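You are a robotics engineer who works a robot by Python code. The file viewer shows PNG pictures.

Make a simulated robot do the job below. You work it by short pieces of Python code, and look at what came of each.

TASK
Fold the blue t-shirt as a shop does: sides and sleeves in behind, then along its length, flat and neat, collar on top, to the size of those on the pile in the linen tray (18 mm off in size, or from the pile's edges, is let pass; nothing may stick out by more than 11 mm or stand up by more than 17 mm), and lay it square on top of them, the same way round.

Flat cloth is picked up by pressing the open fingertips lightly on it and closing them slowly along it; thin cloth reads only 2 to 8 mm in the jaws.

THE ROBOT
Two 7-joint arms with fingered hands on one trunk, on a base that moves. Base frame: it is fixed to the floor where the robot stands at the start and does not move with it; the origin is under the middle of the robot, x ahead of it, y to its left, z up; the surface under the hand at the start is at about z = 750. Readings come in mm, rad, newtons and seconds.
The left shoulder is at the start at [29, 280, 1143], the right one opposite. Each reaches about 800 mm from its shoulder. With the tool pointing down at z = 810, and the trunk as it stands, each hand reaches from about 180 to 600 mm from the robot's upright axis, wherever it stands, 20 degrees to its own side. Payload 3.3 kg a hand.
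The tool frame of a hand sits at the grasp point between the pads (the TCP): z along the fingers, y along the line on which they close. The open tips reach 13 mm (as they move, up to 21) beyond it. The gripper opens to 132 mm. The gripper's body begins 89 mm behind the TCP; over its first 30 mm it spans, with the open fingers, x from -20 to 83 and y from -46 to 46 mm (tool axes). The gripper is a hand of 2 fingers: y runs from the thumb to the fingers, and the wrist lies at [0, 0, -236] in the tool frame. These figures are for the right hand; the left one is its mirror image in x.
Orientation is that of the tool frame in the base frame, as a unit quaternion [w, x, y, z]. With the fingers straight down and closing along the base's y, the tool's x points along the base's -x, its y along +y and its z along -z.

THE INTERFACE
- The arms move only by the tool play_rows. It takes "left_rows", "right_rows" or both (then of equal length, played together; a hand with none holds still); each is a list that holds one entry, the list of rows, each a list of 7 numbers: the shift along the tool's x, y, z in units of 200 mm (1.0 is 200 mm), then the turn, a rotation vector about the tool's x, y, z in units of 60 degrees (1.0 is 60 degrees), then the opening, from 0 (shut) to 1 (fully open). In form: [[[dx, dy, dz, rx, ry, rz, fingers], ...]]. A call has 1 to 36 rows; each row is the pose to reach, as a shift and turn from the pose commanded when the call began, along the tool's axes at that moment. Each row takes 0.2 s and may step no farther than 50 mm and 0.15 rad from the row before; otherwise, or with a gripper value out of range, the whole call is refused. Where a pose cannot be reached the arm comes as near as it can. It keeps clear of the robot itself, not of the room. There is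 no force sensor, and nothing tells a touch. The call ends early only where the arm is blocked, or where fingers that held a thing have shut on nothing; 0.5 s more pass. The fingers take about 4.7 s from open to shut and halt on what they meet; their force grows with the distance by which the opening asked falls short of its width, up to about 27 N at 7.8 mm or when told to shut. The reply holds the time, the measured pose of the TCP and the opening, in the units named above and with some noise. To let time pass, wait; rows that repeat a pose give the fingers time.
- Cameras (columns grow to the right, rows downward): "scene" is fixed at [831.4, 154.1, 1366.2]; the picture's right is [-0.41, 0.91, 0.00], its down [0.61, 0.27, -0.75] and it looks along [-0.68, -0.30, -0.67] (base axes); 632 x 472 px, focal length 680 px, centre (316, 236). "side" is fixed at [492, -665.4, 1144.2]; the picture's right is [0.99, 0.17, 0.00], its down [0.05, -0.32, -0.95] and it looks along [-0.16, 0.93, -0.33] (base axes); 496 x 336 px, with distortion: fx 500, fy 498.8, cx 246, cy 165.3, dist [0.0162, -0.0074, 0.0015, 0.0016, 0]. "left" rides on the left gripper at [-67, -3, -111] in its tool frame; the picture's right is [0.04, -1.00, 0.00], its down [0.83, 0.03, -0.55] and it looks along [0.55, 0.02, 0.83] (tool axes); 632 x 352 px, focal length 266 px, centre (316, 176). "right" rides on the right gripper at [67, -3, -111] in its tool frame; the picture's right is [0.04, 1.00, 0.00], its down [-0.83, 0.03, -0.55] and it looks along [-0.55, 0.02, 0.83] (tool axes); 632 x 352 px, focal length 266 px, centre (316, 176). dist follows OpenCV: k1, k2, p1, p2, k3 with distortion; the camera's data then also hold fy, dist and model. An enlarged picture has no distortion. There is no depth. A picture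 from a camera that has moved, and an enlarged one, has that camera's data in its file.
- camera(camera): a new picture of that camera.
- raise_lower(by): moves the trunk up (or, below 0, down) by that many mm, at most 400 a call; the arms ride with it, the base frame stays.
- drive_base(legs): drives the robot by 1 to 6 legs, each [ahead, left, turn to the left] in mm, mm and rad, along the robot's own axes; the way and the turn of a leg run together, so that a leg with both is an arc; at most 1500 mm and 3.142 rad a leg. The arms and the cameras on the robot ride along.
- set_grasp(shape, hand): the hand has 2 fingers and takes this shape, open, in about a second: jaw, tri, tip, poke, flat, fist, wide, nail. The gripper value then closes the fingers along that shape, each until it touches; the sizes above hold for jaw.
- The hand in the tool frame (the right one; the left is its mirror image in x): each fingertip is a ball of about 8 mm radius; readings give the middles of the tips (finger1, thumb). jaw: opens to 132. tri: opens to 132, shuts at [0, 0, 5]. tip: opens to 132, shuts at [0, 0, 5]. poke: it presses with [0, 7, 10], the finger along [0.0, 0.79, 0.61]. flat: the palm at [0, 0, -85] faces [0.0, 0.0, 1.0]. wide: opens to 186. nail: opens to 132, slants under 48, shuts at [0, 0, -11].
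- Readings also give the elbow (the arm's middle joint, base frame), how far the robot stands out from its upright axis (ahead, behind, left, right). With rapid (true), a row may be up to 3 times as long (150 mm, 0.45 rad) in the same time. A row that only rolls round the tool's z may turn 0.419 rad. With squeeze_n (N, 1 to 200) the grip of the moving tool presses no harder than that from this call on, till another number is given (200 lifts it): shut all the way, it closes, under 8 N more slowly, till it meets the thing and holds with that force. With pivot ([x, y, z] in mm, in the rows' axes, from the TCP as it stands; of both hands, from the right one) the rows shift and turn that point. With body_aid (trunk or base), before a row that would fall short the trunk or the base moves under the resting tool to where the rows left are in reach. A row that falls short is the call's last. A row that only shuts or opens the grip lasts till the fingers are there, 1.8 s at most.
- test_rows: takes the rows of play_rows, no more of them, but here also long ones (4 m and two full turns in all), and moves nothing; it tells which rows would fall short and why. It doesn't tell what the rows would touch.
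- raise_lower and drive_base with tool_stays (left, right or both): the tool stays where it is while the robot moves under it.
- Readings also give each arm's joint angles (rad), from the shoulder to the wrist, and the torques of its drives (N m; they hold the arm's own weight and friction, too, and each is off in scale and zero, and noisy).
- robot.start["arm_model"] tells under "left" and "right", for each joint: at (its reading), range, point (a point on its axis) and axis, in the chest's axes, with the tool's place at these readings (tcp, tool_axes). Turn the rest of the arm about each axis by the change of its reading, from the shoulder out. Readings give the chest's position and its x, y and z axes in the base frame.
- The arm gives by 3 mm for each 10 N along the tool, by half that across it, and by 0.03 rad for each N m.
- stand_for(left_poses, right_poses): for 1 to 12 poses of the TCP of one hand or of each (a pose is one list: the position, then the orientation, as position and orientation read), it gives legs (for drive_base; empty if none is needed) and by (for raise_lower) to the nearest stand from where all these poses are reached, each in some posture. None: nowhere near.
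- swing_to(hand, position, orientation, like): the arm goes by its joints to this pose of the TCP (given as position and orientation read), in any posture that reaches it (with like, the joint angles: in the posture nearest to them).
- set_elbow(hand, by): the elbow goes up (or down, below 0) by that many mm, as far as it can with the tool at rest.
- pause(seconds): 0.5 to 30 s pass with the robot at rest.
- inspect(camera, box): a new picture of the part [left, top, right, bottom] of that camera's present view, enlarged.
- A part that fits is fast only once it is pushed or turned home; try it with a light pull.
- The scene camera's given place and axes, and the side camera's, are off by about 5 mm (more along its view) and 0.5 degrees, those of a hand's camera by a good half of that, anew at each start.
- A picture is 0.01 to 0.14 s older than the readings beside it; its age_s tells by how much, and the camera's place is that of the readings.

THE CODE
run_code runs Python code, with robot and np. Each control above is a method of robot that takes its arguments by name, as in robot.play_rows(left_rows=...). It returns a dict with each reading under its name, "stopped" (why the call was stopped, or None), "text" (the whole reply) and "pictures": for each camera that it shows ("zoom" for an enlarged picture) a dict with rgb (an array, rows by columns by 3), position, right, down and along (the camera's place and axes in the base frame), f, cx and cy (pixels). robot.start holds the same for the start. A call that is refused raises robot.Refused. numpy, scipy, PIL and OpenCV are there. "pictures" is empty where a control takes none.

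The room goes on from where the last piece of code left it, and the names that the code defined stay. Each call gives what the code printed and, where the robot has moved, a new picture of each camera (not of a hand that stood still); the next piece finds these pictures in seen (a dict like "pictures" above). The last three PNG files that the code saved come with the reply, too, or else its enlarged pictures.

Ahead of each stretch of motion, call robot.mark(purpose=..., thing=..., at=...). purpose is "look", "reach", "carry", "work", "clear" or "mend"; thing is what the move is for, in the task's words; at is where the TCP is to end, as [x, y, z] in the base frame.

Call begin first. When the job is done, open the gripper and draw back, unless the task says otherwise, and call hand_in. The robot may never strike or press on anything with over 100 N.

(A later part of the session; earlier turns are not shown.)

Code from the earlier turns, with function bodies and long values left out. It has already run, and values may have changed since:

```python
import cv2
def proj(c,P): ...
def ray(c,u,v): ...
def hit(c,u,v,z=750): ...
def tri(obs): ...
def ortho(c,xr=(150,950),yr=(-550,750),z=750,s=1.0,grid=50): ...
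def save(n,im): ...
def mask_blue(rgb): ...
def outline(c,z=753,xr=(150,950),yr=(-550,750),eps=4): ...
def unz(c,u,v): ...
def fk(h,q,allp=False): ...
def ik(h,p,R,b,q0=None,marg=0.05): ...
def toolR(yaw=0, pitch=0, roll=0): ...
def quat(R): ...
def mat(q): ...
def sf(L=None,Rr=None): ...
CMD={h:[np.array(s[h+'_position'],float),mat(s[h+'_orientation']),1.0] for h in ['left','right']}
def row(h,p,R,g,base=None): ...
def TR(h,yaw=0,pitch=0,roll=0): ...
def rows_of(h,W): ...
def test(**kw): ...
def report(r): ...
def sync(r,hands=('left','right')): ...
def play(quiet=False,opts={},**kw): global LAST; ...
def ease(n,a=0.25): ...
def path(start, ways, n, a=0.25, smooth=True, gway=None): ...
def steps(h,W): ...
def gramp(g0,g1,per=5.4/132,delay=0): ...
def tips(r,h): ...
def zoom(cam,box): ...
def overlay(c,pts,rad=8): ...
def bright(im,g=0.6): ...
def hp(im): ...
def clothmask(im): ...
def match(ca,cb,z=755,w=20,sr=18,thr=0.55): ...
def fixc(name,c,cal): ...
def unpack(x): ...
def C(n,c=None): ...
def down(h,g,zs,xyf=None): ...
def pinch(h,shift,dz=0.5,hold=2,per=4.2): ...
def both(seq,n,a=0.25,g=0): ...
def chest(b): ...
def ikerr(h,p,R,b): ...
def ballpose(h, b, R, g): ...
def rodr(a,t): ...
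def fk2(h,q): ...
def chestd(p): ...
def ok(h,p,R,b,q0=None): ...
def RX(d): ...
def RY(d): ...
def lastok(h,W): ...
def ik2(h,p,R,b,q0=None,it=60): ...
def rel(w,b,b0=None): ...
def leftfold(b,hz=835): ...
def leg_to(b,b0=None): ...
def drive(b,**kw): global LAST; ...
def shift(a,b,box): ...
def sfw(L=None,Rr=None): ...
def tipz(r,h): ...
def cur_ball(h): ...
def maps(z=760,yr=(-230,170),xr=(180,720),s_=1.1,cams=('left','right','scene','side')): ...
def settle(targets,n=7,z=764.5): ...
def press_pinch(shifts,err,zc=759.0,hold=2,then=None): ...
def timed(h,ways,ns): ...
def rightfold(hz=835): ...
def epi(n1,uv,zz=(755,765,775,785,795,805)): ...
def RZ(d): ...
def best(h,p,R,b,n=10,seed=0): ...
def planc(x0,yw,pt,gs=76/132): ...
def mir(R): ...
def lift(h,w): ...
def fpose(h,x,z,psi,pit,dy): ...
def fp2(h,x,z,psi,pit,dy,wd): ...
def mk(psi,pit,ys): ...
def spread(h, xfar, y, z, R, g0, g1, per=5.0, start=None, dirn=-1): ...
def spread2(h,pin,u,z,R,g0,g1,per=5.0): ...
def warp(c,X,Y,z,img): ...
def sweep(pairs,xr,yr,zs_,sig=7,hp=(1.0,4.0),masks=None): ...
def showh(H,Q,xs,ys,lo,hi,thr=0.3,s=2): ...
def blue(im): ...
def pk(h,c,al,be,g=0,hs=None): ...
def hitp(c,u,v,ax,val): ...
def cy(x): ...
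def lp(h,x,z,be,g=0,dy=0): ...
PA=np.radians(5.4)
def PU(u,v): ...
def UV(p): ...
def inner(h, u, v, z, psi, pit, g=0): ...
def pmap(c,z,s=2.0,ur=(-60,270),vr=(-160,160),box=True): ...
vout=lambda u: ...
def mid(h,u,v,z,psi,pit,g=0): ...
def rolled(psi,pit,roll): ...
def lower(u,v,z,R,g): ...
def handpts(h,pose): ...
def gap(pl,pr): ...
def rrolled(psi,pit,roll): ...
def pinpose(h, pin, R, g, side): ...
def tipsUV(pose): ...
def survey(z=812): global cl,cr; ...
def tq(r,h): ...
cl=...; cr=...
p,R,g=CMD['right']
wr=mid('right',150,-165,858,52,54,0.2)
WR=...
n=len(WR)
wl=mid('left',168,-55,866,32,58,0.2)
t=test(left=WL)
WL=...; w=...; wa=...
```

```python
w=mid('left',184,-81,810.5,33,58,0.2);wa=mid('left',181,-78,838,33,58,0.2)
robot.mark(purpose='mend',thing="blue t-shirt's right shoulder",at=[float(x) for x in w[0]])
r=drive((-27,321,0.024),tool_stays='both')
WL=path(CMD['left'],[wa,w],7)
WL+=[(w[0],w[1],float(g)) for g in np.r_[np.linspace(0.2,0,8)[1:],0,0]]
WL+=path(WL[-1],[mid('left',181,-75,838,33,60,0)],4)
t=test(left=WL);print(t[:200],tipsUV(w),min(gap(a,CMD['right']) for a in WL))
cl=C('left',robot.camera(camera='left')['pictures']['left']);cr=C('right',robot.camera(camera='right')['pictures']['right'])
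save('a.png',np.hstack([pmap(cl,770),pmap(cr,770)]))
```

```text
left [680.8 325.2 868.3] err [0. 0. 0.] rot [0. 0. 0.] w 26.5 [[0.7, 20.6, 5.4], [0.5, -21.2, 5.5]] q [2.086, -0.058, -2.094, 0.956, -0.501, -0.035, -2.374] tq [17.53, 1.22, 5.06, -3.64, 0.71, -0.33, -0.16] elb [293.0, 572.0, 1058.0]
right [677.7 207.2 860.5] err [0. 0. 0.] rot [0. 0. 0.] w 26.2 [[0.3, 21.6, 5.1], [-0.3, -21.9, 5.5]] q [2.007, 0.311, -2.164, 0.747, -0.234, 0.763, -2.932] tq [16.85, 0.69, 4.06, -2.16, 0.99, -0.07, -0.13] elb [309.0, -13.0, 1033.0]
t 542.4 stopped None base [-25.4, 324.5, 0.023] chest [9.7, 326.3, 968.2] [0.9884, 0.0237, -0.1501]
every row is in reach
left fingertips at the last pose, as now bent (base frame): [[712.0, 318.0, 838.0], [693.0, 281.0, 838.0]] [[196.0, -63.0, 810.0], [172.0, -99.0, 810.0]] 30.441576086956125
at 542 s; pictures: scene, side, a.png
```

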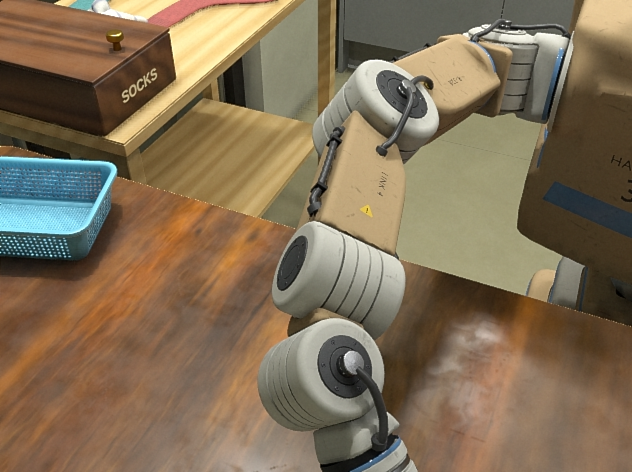

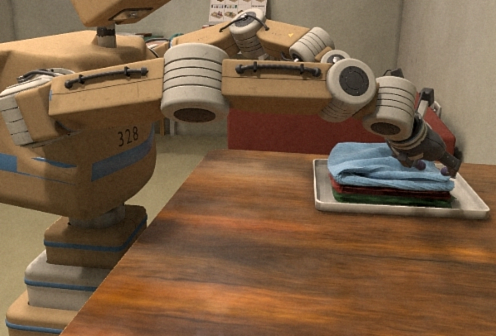

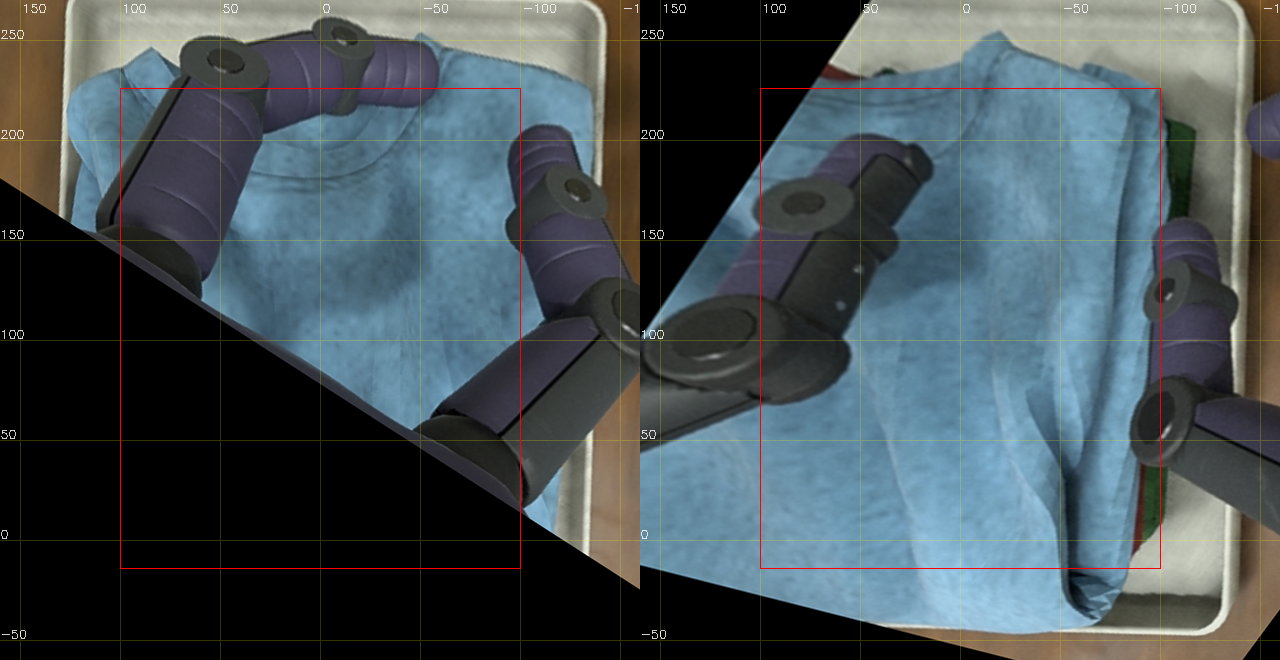

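```python
r=play(left=WL)
z=zoom('right',(100,0,400,220)); save('a.png',cv2.resize(z['rgb'],None,fx=1.8,fy=1.8,interpolation=cv2.INTER_CUBIC))
```

```text
left [698.4 302.  840.7] err [-0.  -1.4  0.2] rot [ 0.002  0.005 -0.001] w 10.5 [[-0.9, 7.0, 2.5], [0.8, -10.6, 3.3]] q [1.967, -0.164, -2.138, 0.745, -0.41, 0.005, -2.423] tq [18.78, 1.65, 4.7, -3.62, 0.8, -0.34, -0.2] elb [297.0, 543.0, 1022.0]
right [677.6 206.8 860.4] err [-0.1 -0.4 -0.1] rot [0.002 0.    0.002] w 26.2 [[0.3, 21.6, 5.1], [-0.3, -21.9, 5.5]] q [2.009, 0.312, -2.164, 0.75, -0.234, 0.761, -2.932] tq [16.99, 0.35, 4.11, -1.69, 0.94, -0.23, -0.09] elb [309.0, -13.0, 1033.0]
t 547.3 stopped None base [-25.4, 324.6, 0.023] chest [9.7, 325.9, 968.2] [0.9884, 0.0238, -0.1501]
at 547 s; pictures: scene, left, side, a.png
```

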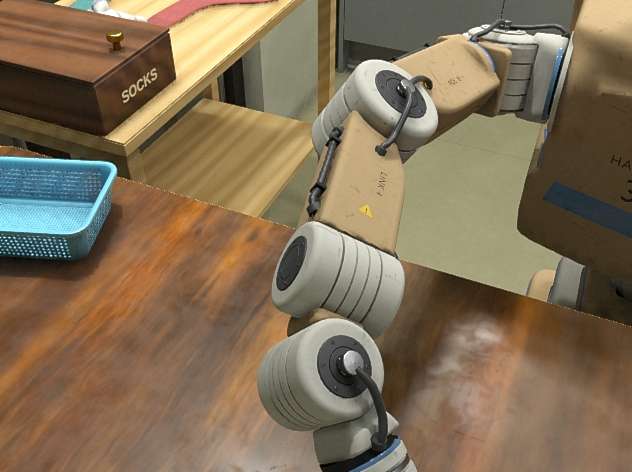

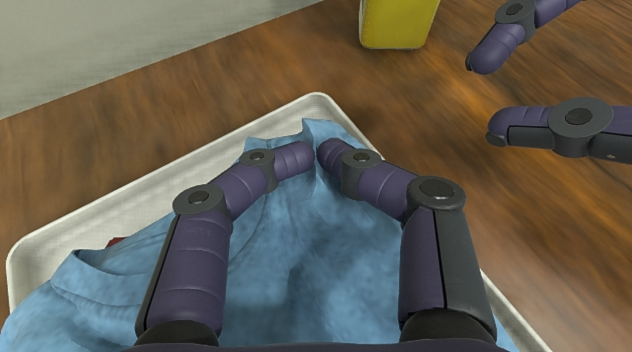

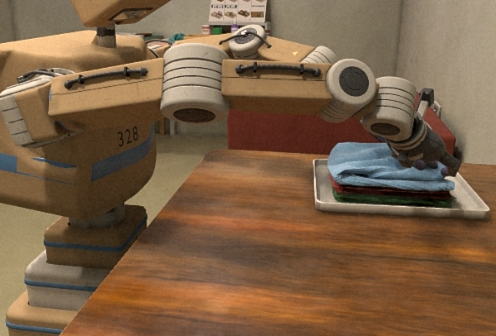

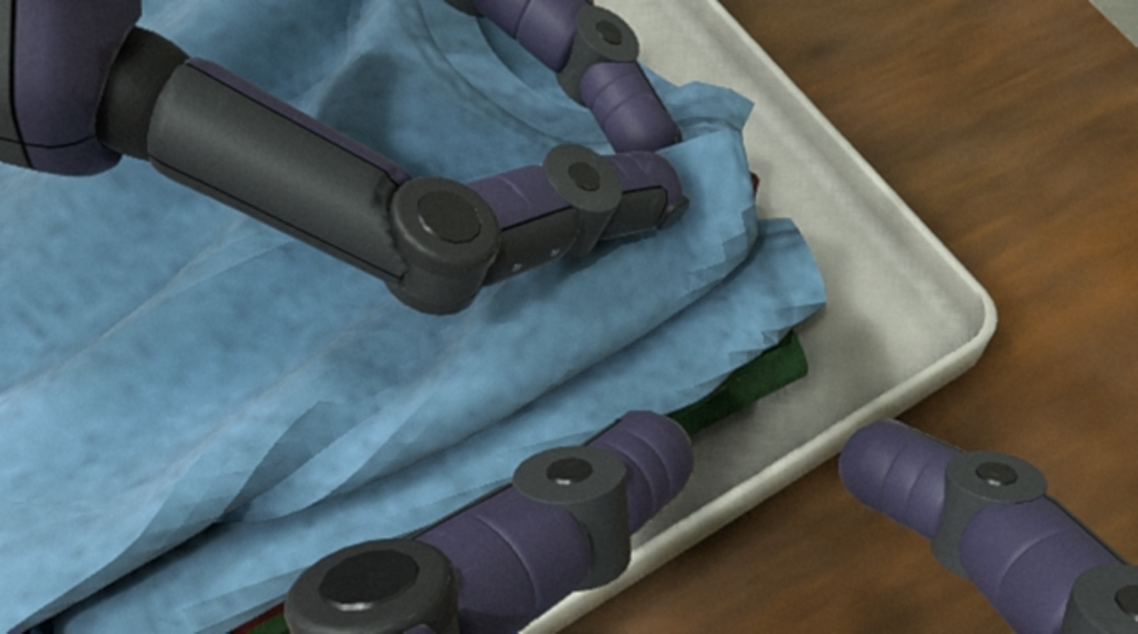

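```python
wa=ballpose('left',np.r_[PU(164,-50),870],rolled(32,63,-3),0);wb=ballpose('left',np.r_[PU(134,-8),900],rolled(29,67,-8),0)
WL=path(CMD['left'],[wa,wb],10)
for psi in (66,60,55,50):
    wr=mid('right',135,-140,850,psi,52,0.2)
    WR=[tuple(CMD['right'])]*3+path(CMD['right'],[wr],7)
    W2=WR+path(wr,[mid('right',150,-82,798,psi,52,0.2),mid('right',150,-40,808,psi,53,0)],10)
    t=test(right=W2);print(psi,t[:130])
    if 'every row' in t: break
t=test(left=WL,right=WR);print(t[:100],min(gap(a,b) for a,b in zip(WL,WR)),gap(wb,W2[-1]))
if 'every row' in t:
    robot.mark(purpose='mend',thing="blue t-shirt's right shoulder",at=[float(x) for x in wb[0]])
    r=play(left=WL,right=WR)
    cl=C('left',robot.camera(camera='left')['pictures']['left']);cr=C('right',robot.camera(camera='right')['pictures']['right'])
    save('a.png',np.hstack([pmap(cl,800,ur=(-30,250),vr=(-180,120)),pmap(cr,800,ur=(-30,250),vr=(-180,120))]))
    z=zoom('right',(40,0,420,270)); a=cv2.resize(z['rgb'],None,fx=1.8,fy=1.8,interpolation=cv2.INTER_CUBIC);save('b.png',np.clip((a/255.)**0.75*255,0,255).astype(np.uint8));print(UV(cr['position']),cr['position'][2])
```

```text
66 right hand would fall short: row 10, 11, 12, 13, 14, 15, 16, 17, 18, 19, 20 (row 10: the arm is stretched; short by 3.0 mm and 0.0
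60 right hand would fall short: row 17, 18, 19, 20 (row 17: the arm is stretched; short by 7.0 mm and 0.0 rad; the last pose is in re
55 every row is in reach
right fingertips at the last pose, as now bent (base frame): [[686.0, 322.0, 808.0], [649.0, 343.0, 808.0]]
every row is in reach
left fingertips at the last pose, as now bent (base frame): [[649.0, 370.0, 90 43.488287600574054 34.54158084942986
left [645.  364.1 902.3] err [ 0.1 -1.4  0.3] rot [ 0.001 -0.002 -0.001] w 10.5 [[-0.9, 7.0, 2.5], [0.8, -10.6, 3.3]] q [2.164, 0.204, -2.023, 1.454, -0.476, -0.415, -2.19] tq [16.48, 1.06, 6.91, -2.46, 0.75, -0.47, -0.12] elb [283.0, 648.0, 1081.0]
right [660.7 227.6 852.5] err [ 0.1 -1.3 -0.6] rot [ 0.002 -0.003 -0.003] w 26.2 [[0.3, 21.6, 5.1], [-0.3, -21.9, 5.5]] q [2.032, 0.304, -2.176, 0.834, -0.246, 0.731, -2.939] tq [16.71, 0.4, 4.16, -2.11, 0.98, -0.11, -0.12] elb [308.0, -11.0, 1040.0]
t 550.6 stopped None base [-25.4, 324.7, 0.023] chest [9.5, 326.5, 968.2] [0.9884, 0.0237, -0.1499]
[ 101.74647518 -183.41279636] 979.9741664689727
at 551 s; pictures: scene, right, left, side, a.png, b.png
```

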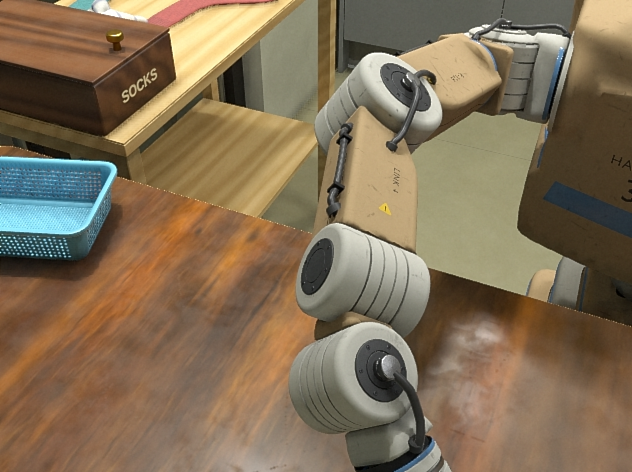

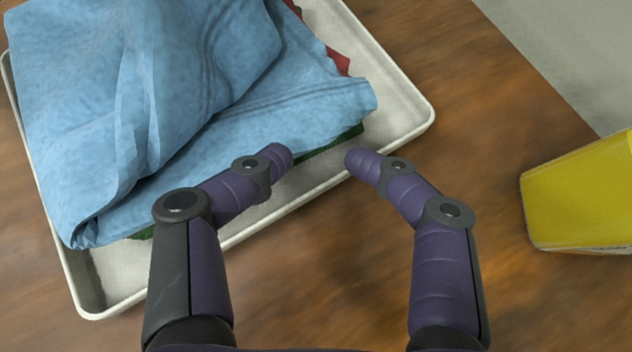

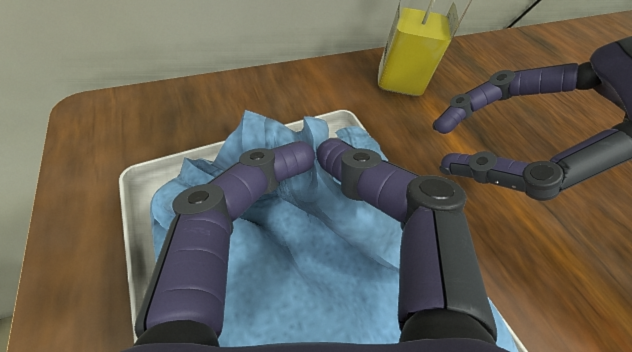

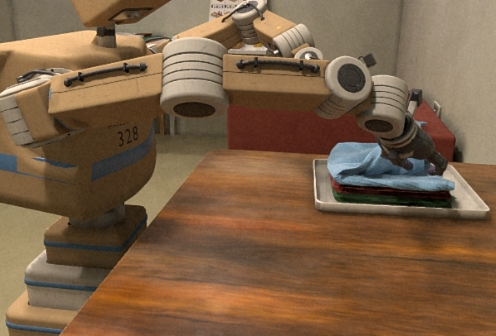

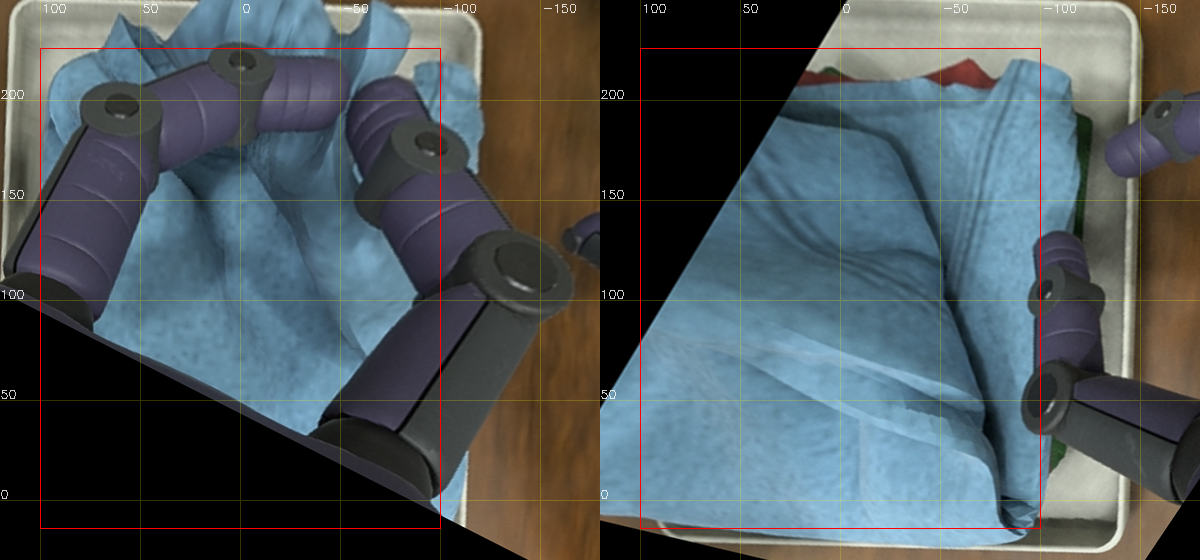

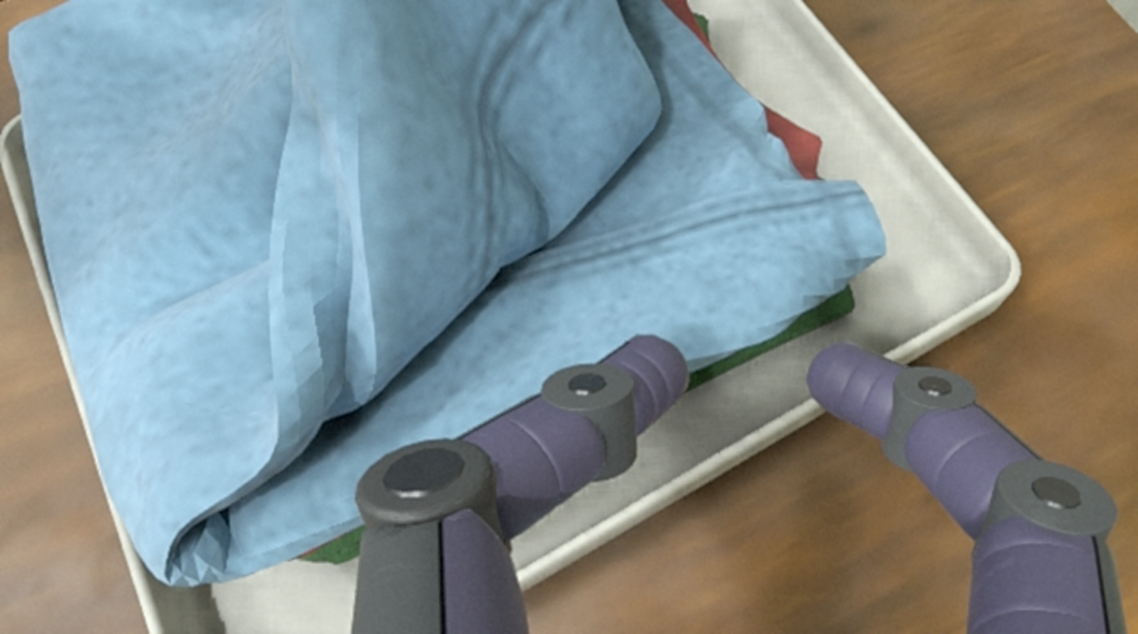

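```python
w=mid('right',158,-84,797.5,55,53,0.19);wa=mid('right',154,-92,826,55,53,0.19)
WR=path(CMD['right'],[wa,w],8)
WR+=[(w[0],w[1],float(g)) for g in np.r_[np.linspace(0.19,0,8)[1:],0,0]]
WR+=path(WR[-1],[mid('right',158,-79,807,55,53,0),mid('right',157,-52,811,55,54,0)],6)
t=test(right=WR);print(t[:100],tipsUV(w),min(gap(CMD['left'],b) for b in WR))
if 'every row' in t:
    robot.mark(purpose='mend',thing="blue t-shirt's lower right flap",at=[float(x) for x in WR[-1][0]])
    r=play(right=WR)
    cr=C('right',robot.camera(camera='right')['pictures']['right'])
    save('a.png',pmap(cr,800,ur=(-30,250),vr=(-160,60),s=2.5));print(UV(cr['position']),cr['position'][2])
    save('b.png',cv2.resize(cr['rgb'],None,fx=1.8,fy=1.8,interpolation=cv2.INTER_CUBIC))
```

```text
every row is in reach
right fingertips at the last pose, as now bent (base frame): [[694.0, 311.0, 8 [[175.0, -96.0, 798.0], [141.0, -72.0, 798.0]] 49.041513838974424
left [645.2 364.3 902.4] err [ 0.3 -1.2  0.4] rot [ 0.002 -0.002 -0.002] w 10.5 [[-0.9, 7.0, 2.5], [0.8, -10.6, 3.3]] q [2.164, 0.202, -2.023, 1.454, -0.476, -0.415, -2.192] tq [16.86, 1.34, 6.9, -3.07, 0.84, -0.5, -0.12] elb [283.0, 648.0, 1081.0]
right [673.7 317.6 814. ] err [-0.5 -0.9  0.1] rot [-0.004 -0.003  0.004] w 12.2 [[0.4, 4.1, 0.5], [0.0, -11.9, 2.8]] q [1.868, 0.038, -2.169, 0.548, -0.178, 0.709, -2.876] tq [17.67, 0.72, 3.48, -1.99, 0.85, -0.21, -0.13] elb [321.0, 66.0, 995.0]
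t 556.8 stopped None base [-25.4, 324.7, 0.023] chest [9.6, 326.9, 968.2] [0.9884, 0.0236, -0.15]
[120.77664082 -97.91338449] 939.9693695087359
at 557 s; pictures: scene, right, side, a.png, b.png
```

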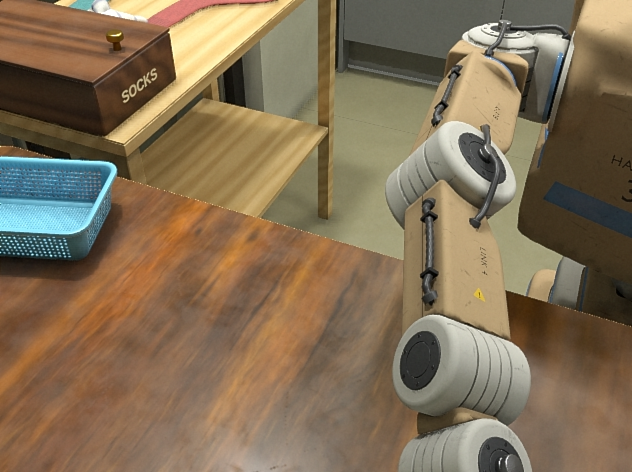

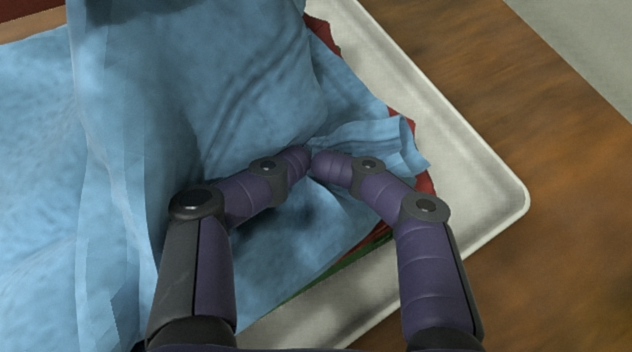

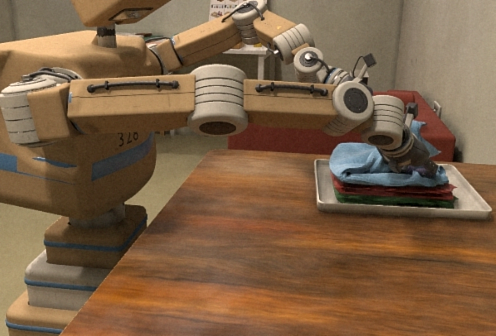

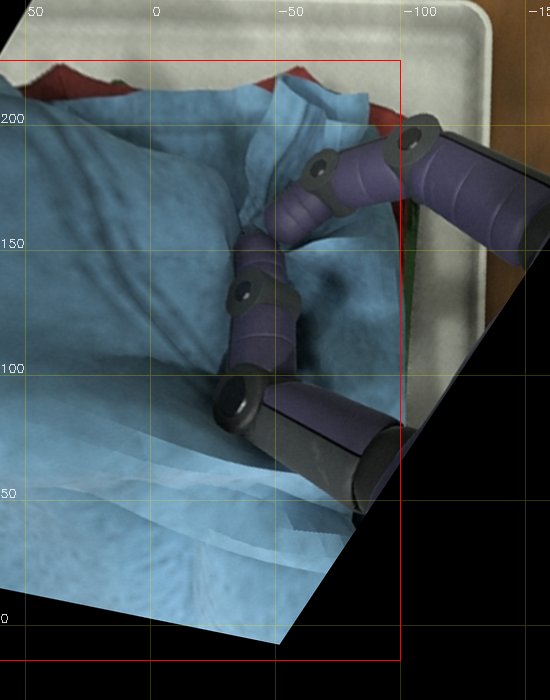

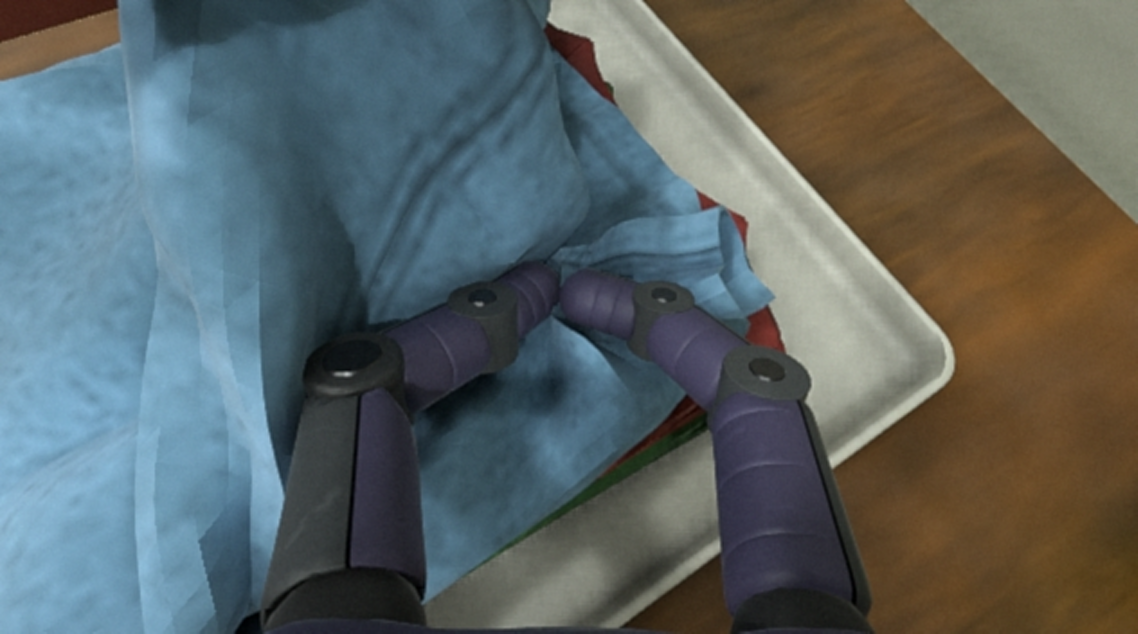

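```python
cs=C('side',robot.camera(camera='side')['pictures']['side'])
s0=robot.start['pictures']['side']['rgb']
a=np.hstack([cv2.resize(im[140:230,300:496],None,fx=3,fy=3,interpolation=cv2.INTER_CUBIC) for im in (s0,cs['rgb'])])
b=cv2.resize(np.abs(s0.astype(int)-cs['rgb'].astype(int)).clip(0,255).astype(np.uint8)[140:230,300:496],None,fx=6,fy=6,interpolation=cv2.INTER_CUBIC)
save('a.png',np.vstack([a,b]))
def shift(A,B,box):
    x0,y0,x1,y1=box;T=A[y0:y1,x0:x1].astype(np.float32).mean(2);S=B[y0-8:y1+8,x0-8:x1+8].astype(np.float32).mean(2)
    T=cv2.resize(T,None,fx=4,fy=4);S=cv2.resize(S,None,fx=4,fy=4)
    m=cv2.matchTemplate(S,T,cv2.TM_CCOEFF_NORMED);k=np.unravel_index(m.argmax(),m.shape);return (k[1]-32)/4,(k[0]-32)/4,round(float(m.max()),2)
for box in ((308,196,328,216),(470,204,488,222),(200,140,240,175),(310,155,324,170)): print(box,shift(s0,cs['rgb'],box))
```

```text
(308, 196, 328, 216) (np.float64(1.75), np.float64(0.5), 0.98)
(470, 204, 488, 222) (np.float64(2.25), np.float64(0.5), 1.0)
(200, 140, 240, 175) (np.float64(0.75), np.float64(0.0), 0.95)
(310, 155, 324, 170) (np.float64(1.25), np.float64(0.25), 0.71)
at 557 s; pictures: a.png
```

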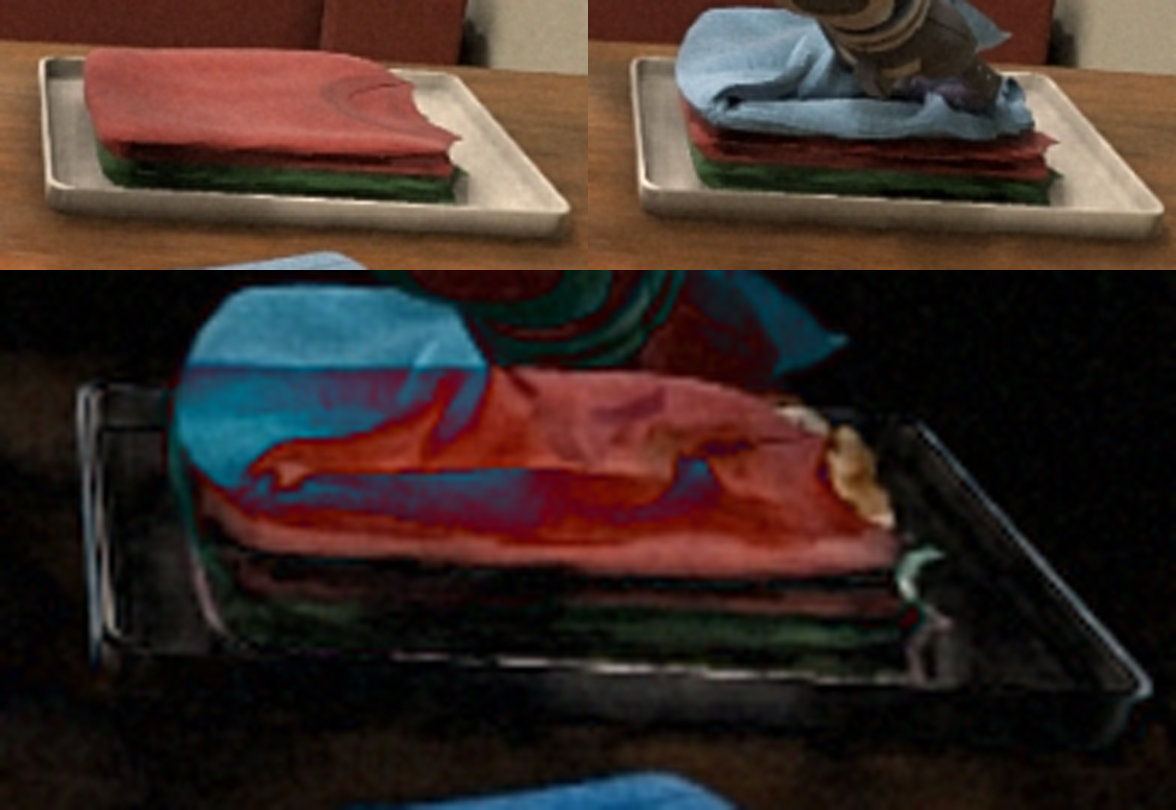

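```python
ORG=np.array([518.3,359.2])
def PU(u,v): return np.array([ORG[0]+u*np.cos(PA)-v*np.sin(PA),ORG[1]+u*np.sin(PA)+v*np.cos(PA)])
def UV(p): d=np.array(p[:2],float)-ORG;return np.array([d[0]*np.cos(PA)+d[1]*np.sin(PA),-d[0]*np.sin(PA)+d[1]*np.cos(PA)])
W=path(CMD['right'],[mid('right',154,-41,809,55,54,0)],3)
p,R,g=W[-1]
W+=[(p+np.array([0,0,1.0*i]),R,0.04*(i+1)) for i in range(3)]
W+=path(W[-1],[mid('right',156,-44,828,54,55,0.12),mid('right',164,-42,826,52,57,0),mid('right',166,-4,815,50,59,0)],9,gway=gramp(0.12,0,delay=2))
W+=path(W[-1],[mid('right',170,-30,824,50,58,0),mid('right',194,-68,830,46,57,0)],6)
W+=path(W[-1],[mid('right',196,-68,804,46,57,0)],3)
W+=path(W[-1],[mid('right',188,-70,825,48,56,0),mid('right',156,-76,825,52,55,0),mid('right',152,-77,804,52,55,0)],6)
t=test(right=W);print(len(W),t[:230],min(gap(CMD['left'],b) for b in W))
if 'every row' in t:
    robot.mark(purpose='mend',thing="blue t-shirt's right flaps",at=[float(x) for x in W[-1][0]])
    r=play(right=W,quiet=True)
    W=path(W[-1],[mid('right',144,-78,825,54,54,0),mid('right',110,-82,825,58,53,0),mid('right',106,-83,805,58,53,0)],6)
    W+=path(W[-1],[mid('right',98,-84,826,60,53,0),mid('right',66,-86,826,62,53,0),mid('right',62,-86,807,62,53,0)],6)
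    W+=path(W[-1],[mid('right',66,-92,828,62,53,0),mid('right',125,-155,852,56,52,0)],7)
    t=test(right=W);print(t[:200])
    if 'every row' in t: r=play(right=W)
    cr=C('right',robot.camera(camera='right')['pictures']['right'])
    save('a.png',pmap(cr,798,ur=(-30,250),vr=(-160,60),s=2.5));print(UV(cr['position']),cr['position'][2])
    z=zoom('right',(40,0,420,270)); a=cv2.resize(z['rgb'],None,fx=1.8,fy=1.8,interpolation=cv2.INTER_CUBIC);save('b.png',np.clip((a/255.)**0.75*255,0,255).astype(np.uint8))
    cs=robot.camera(camera='side')['pictures']['side'];print([shift(s0,cs['rgb'],b) for b in ((308,196,328,216),(470,204,488,222))])
```

```text
30 right hand would fall short: row 21, 22, 23, 24, 25, 26 (row 21: the arm is stretched; short by 6.0 mm and 0.0 rad; another posture of the arm reaches the last pose; with body_aid the robot looks for a place from which the rows ar 10.996555262547716
at 557 s; pictures: scene, side
```

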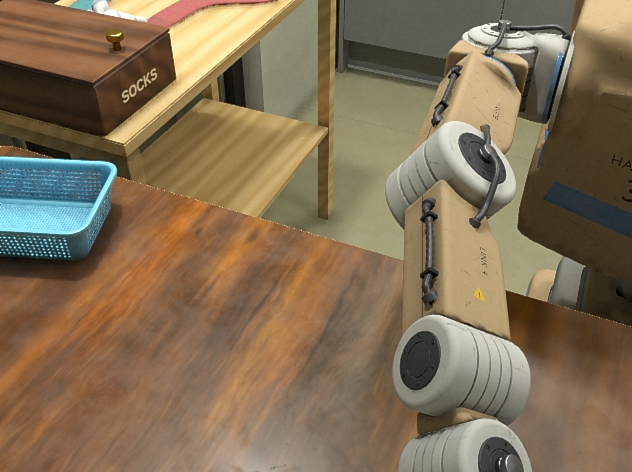

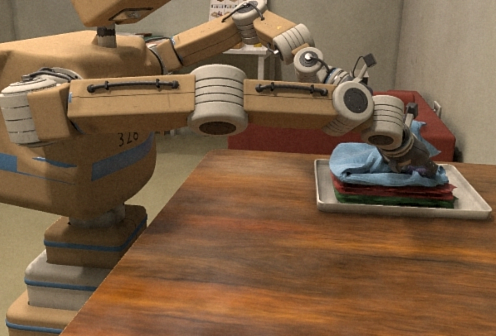

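```python
W=path(CMD['right'],[mid('right',154,-41,809,55,54,0)],3)
p,R,g=W[-1]
W+=[(p+np.array([0,0,1.0*i]),R,0.04*(i+1)) for i in range(3)]
W+=path(W[-1],[mid('right',156,-44,828,54,55,0.12),mid('right',163,-42,826,52,57,0),mid('right',165,-6,815,50,60,0)],9,gway=gramp(0.12,0,delay=2))
W+=path(W[-1],[mid('right',168,-32,824,48,59,0),mid('right',192,-68,830,39,58,0)],6)
W+=path(W[-1],[mid('right',194,-68,804,39,58,0)],3)
W+=path(W[-1],[mid('right',186,-70,825,41,58,0),mid('right',156,-76,825,48,56,0),mid('right',152,-77,804,48,56,0)],6)
t=test(right=W);print(len(W),t[:230],min(gap(CMD['left'],b) for b in W))
if 'every row' in t:
    robot.mark(purpose='mend',thing="blue t-shirt's right flaps",at=[float(x) for x in W[-1][0]])
    r=play(right=W,quiet=True)
    W=path(W[-1],[mid('right',144,-78,825,50,55,0),mid('right',110,-82,825,56,53,0),mid('right',106,-83,805,56,53,0)],6)
    W+=path(W[-1],[mid('right',98,-84,826,58,53,0),mid('right',66,-86,826,61,53,0),mid('right',62,-86,807,61,53,0)],6)
    W+=path(W[-1],[mid('right',66,-92,828,61,53,0),mid('right',125,-155,852,55,52,0)],7)
    t=test(right=W);print(t[:200])
    if 'every row' in t: r=play(right=W)
    cr=C('right',robot.camera(camera='right')['pictures']['right'])
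    save('a.png',pmap(cr,798,ur=(-30,250),vr=(-160,60),s=2.5));print(UV(cr['position']),cr['position'][2])
    z=zoom('right',(40,0,420,270)); a=cv2.resize(z['rgb'],None,fx=1.8,fy=1.8,interpolation=cv2.INTER_CUBIC);save('b.png',np.clip((a/255.)**0.75*255,0,255).astype(np.uint8))
    cs=robot.camera(camera='side')['pictures']['side'];print([shift(s0,cs['rgb'],b) for b in ((308,196,328,216),(470,204,488,222))])
```

```text
30 every row is in reach
right fingertips at the last pose, as now bent (base frame): [[678.0, 290.0, 807.0], [666.0, 302.0, 805.0]] 12.480155592356766
every row is in reach
right fingertips at the last pose, as now bent (base frame): [[663.0, 214.0, 851.0], [654.0, 217.0, 852.0]]
left [645.2 363.9 902.2] err [ 0.3 -1.6  0.2] rot [ 0.001 -0.002 -0.001] w 10.5 [[-0.9, 7.0, 2.5], [0.8, -10.6, 3.3]] q [2.164, 0.202, -2.025, 1.452, -0.476, -0.415, -2.192] tq [16.3, 1.09, 6.96, -2.65, 0.75, -0.5, -0.12] elb [283.0, 647.0, 1081.0]
right [655.3 211.6 855. ] err [-0.1 -1.6 -0.1] rot [ 0.003  0.002 -0.001] w 0.0 [[0.6, 7.0, 6.4], [-0.1, -7.0, 4.4]] q [2.059, 0.353, -2.206, 0.89, -0.22, 0.735, -2.925] tq [16.49, -0.49, 4.21, -2.16, 0.93, -0.1, -0.08] elb [303.0, -25.0, 1046.0]
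t 568.3 stopped None base [-25.4, 324.6, 0.023] chest [9.5, 326.5, 968.2] [0.9884, 0.0237, -0.1499]
[  92.09238926 -198.77540185] 982.6844560433561
[(np.float64(2.0), np.float64(1.0), 0.95), (np.float64(2.25), np.float64(0.5), 1.0)]
at 568 s; pictures: scene, right, side, a.png, b.png
```

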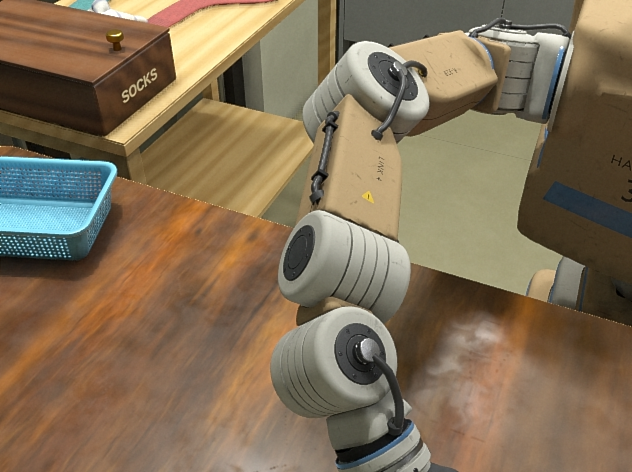

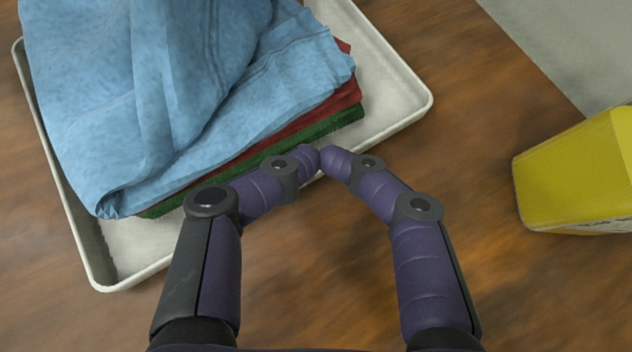

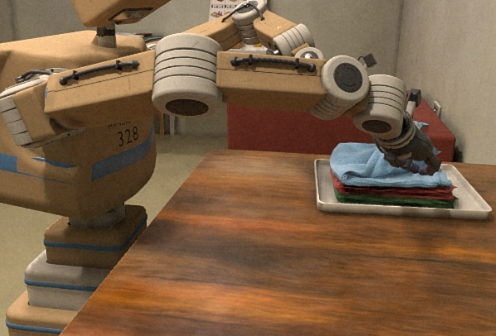

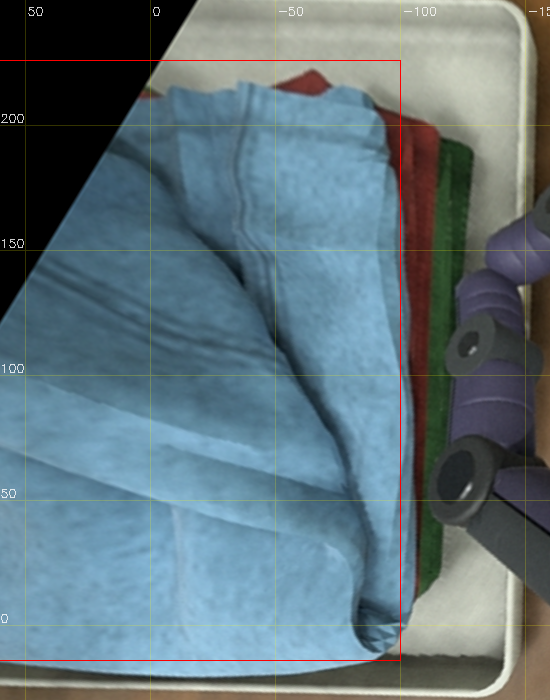

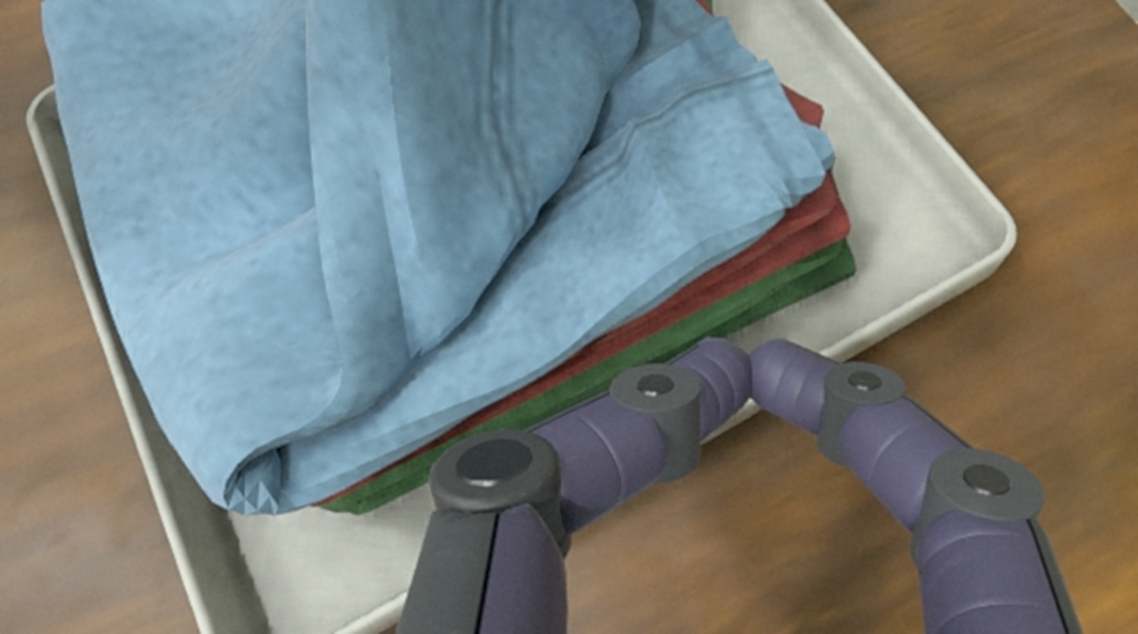

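```python
wa=ballpose('left',np.r_[PU(155,-38),877],rolled(31,64,-4),0)
wb=ballpose('left',np.r_[PU(178,-74),843],rolled(33,60,3),0)
wc=ballpose('left',np.r_[PU(186,-85),817],rolled(33,58,6),0)
n=13
WL=path(CMD['left'],[wa,wb,wc],n)
wr=mid('right',130,-178,856,54,52,0)
WR=path(CMD['right'],[wr],5);WR+=[WR[-1]]*(n-5)
t=test(left=WL,right=WR);print(t[:200],min(gap(a,b) for a,b in zip(WL,WR)))
if 'every row' in t:
    robot.mark(purpose='mend',thing="blue t-shirt's right shoulder",at=[float(x) for x in wc[0]])
    r=play(left=WL,right=WR)
    cl=C('left',robot.camera(camera='left')['pictures']['left']);cr=C('right',robot.camera(camera='right')['pictures']['right'])
    save('a.png',np.hstack([pmap(cl,812,ur=(-30,270),vr=(-180,130)),pmap(cr,812,ur=(-30,270),vr=(-180,130))]))
    z=zoom('right',(0,0,420,290)); a=cv2.resize(z['rgb'],None,fx=1.8,fy=1.8,interpolation=cv2.INTER_CUBIC);save('b.png',np.clip((a/255.)**0.8*255,0,255).astype(np.uint8))
    z=zoom('side',(305,100,496,230)); save('c.png',cv2.resize(z['rgb'],None,fx=2,fy=2,interpolation=cv2.INTER_CUBIC))
```

```text
left hand would fall short: row 12, 13 (row 12: the arm would meet the robot's body; short by 5.0 mm and 0.017 rad; the last pose is in reach with the trunk moved by -50.0 mm; with body_aid the robot  57.57235248552914
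at 568 s; pictures: scene, side
```

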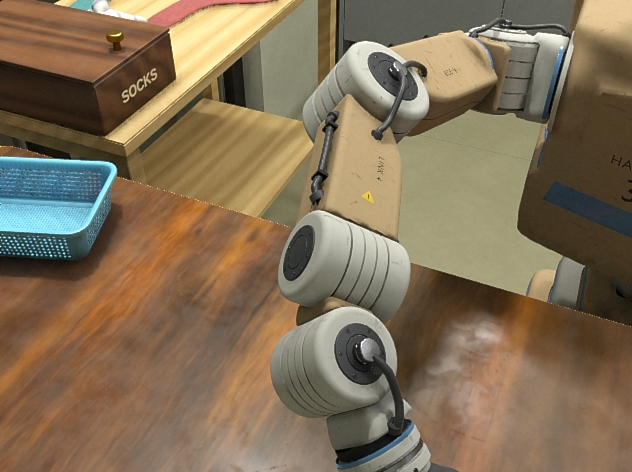

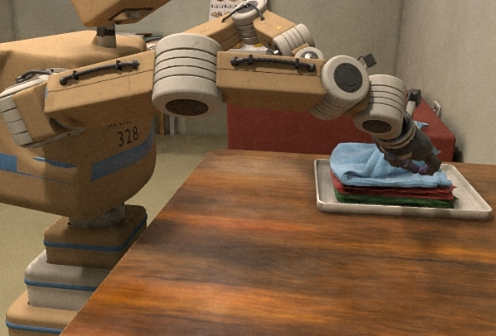

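```python
wb=ballpose('left',np.r_[PU(178,-74),843],rolled(33,62,2),0)
wc=ballpose('left',np.r_[PU(186,-85),817],rolled(34,62,4),0)
WL=path(CMD['left'],[wa,wb,wc],n)
t=test(left=WL,right=WR);print(t[:200],min(gap(a,b) for a,b in zip(WL,WR)))
if 'every row' in t:
    robot.mark(purpose='mend',thing="blue t-shirt's right shoulder",at=[float(x) for x in wc[0]])
    r=play(left=WL,right=WR)
    cl=C('left',robot.camera(camera='left')['pictures']['left']);cr=C('right',robot.camera(camera='right')['pictures']['right'])
    save('a.png',np.hstack([pmap(cl,812,ur=(-30,270),vr=(-180,130)),pmap(cr,812,ur=(-30,270),vr=(-180,130))]))
    z=zoom('right',(0,0,420,290)); a=cv2.resize(z['rgb'],None,fx=1.8,fy=1.8,interpolation=cv2.INTER_CUBIC);save('b.png',np.clip((a/255.)**0.8*255,0,255).astype(np.uint8))
    z=zoom('side',(305,100,496,230)); save('c.png',cv2.resize(z['rgb'],None,fx=2,fy=2,interpolation=cv2.INTER_CUBIC))
```

```text
every row is in reach
left fingertips at the last pose, as now bent (base frame): [[713.0, 298.0, 819.0], [705.0, 283.0, 818.0]]
right fingertips at the last pose, as now bent (base frame): [[671.0, 1 59.391954051431995
left [707.6 292.8 819.9] err [ 0.  -1.4  0.6] rot [-0.001 -0.002 -0.001] w 10.5 [[-0.9, 7.0, 2.5], [0.8, -10.6, 3.3]] q [1.881, -0.206, -2.19, 0.646, -0.311, 0.007, -2.51] tq [18.49, 1.4, 3.61, -3.24, 0.75, -0.41, -0.12] elb [298.0, 532.0, 997.0]
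right [662.4 189.9 858.6] err [-0.1 -0.9 -0.5] rot [ 0.004  0.002 -0.001] w 0.0 [[0.2, 6.4, 4.8], [0.0, -7.6, 3.1]] q [2.056, 0.365, -2.222, 0.836, -0.215, 0.785, -2.932] tq [16.88, -0.05, 4.19, -1.93, 0.89, -0.17, -0.09] elb [302.0, -29.0, 1044.0]
t 572.1 stopped None base [-25.4, 324.6, 0.023] chest [9.7, 326.0, 968.2] [0.9884, 0.0238, -0.15]
at 572 s; pictures: scene, right, left, side, a.png, b.png, c.png
```

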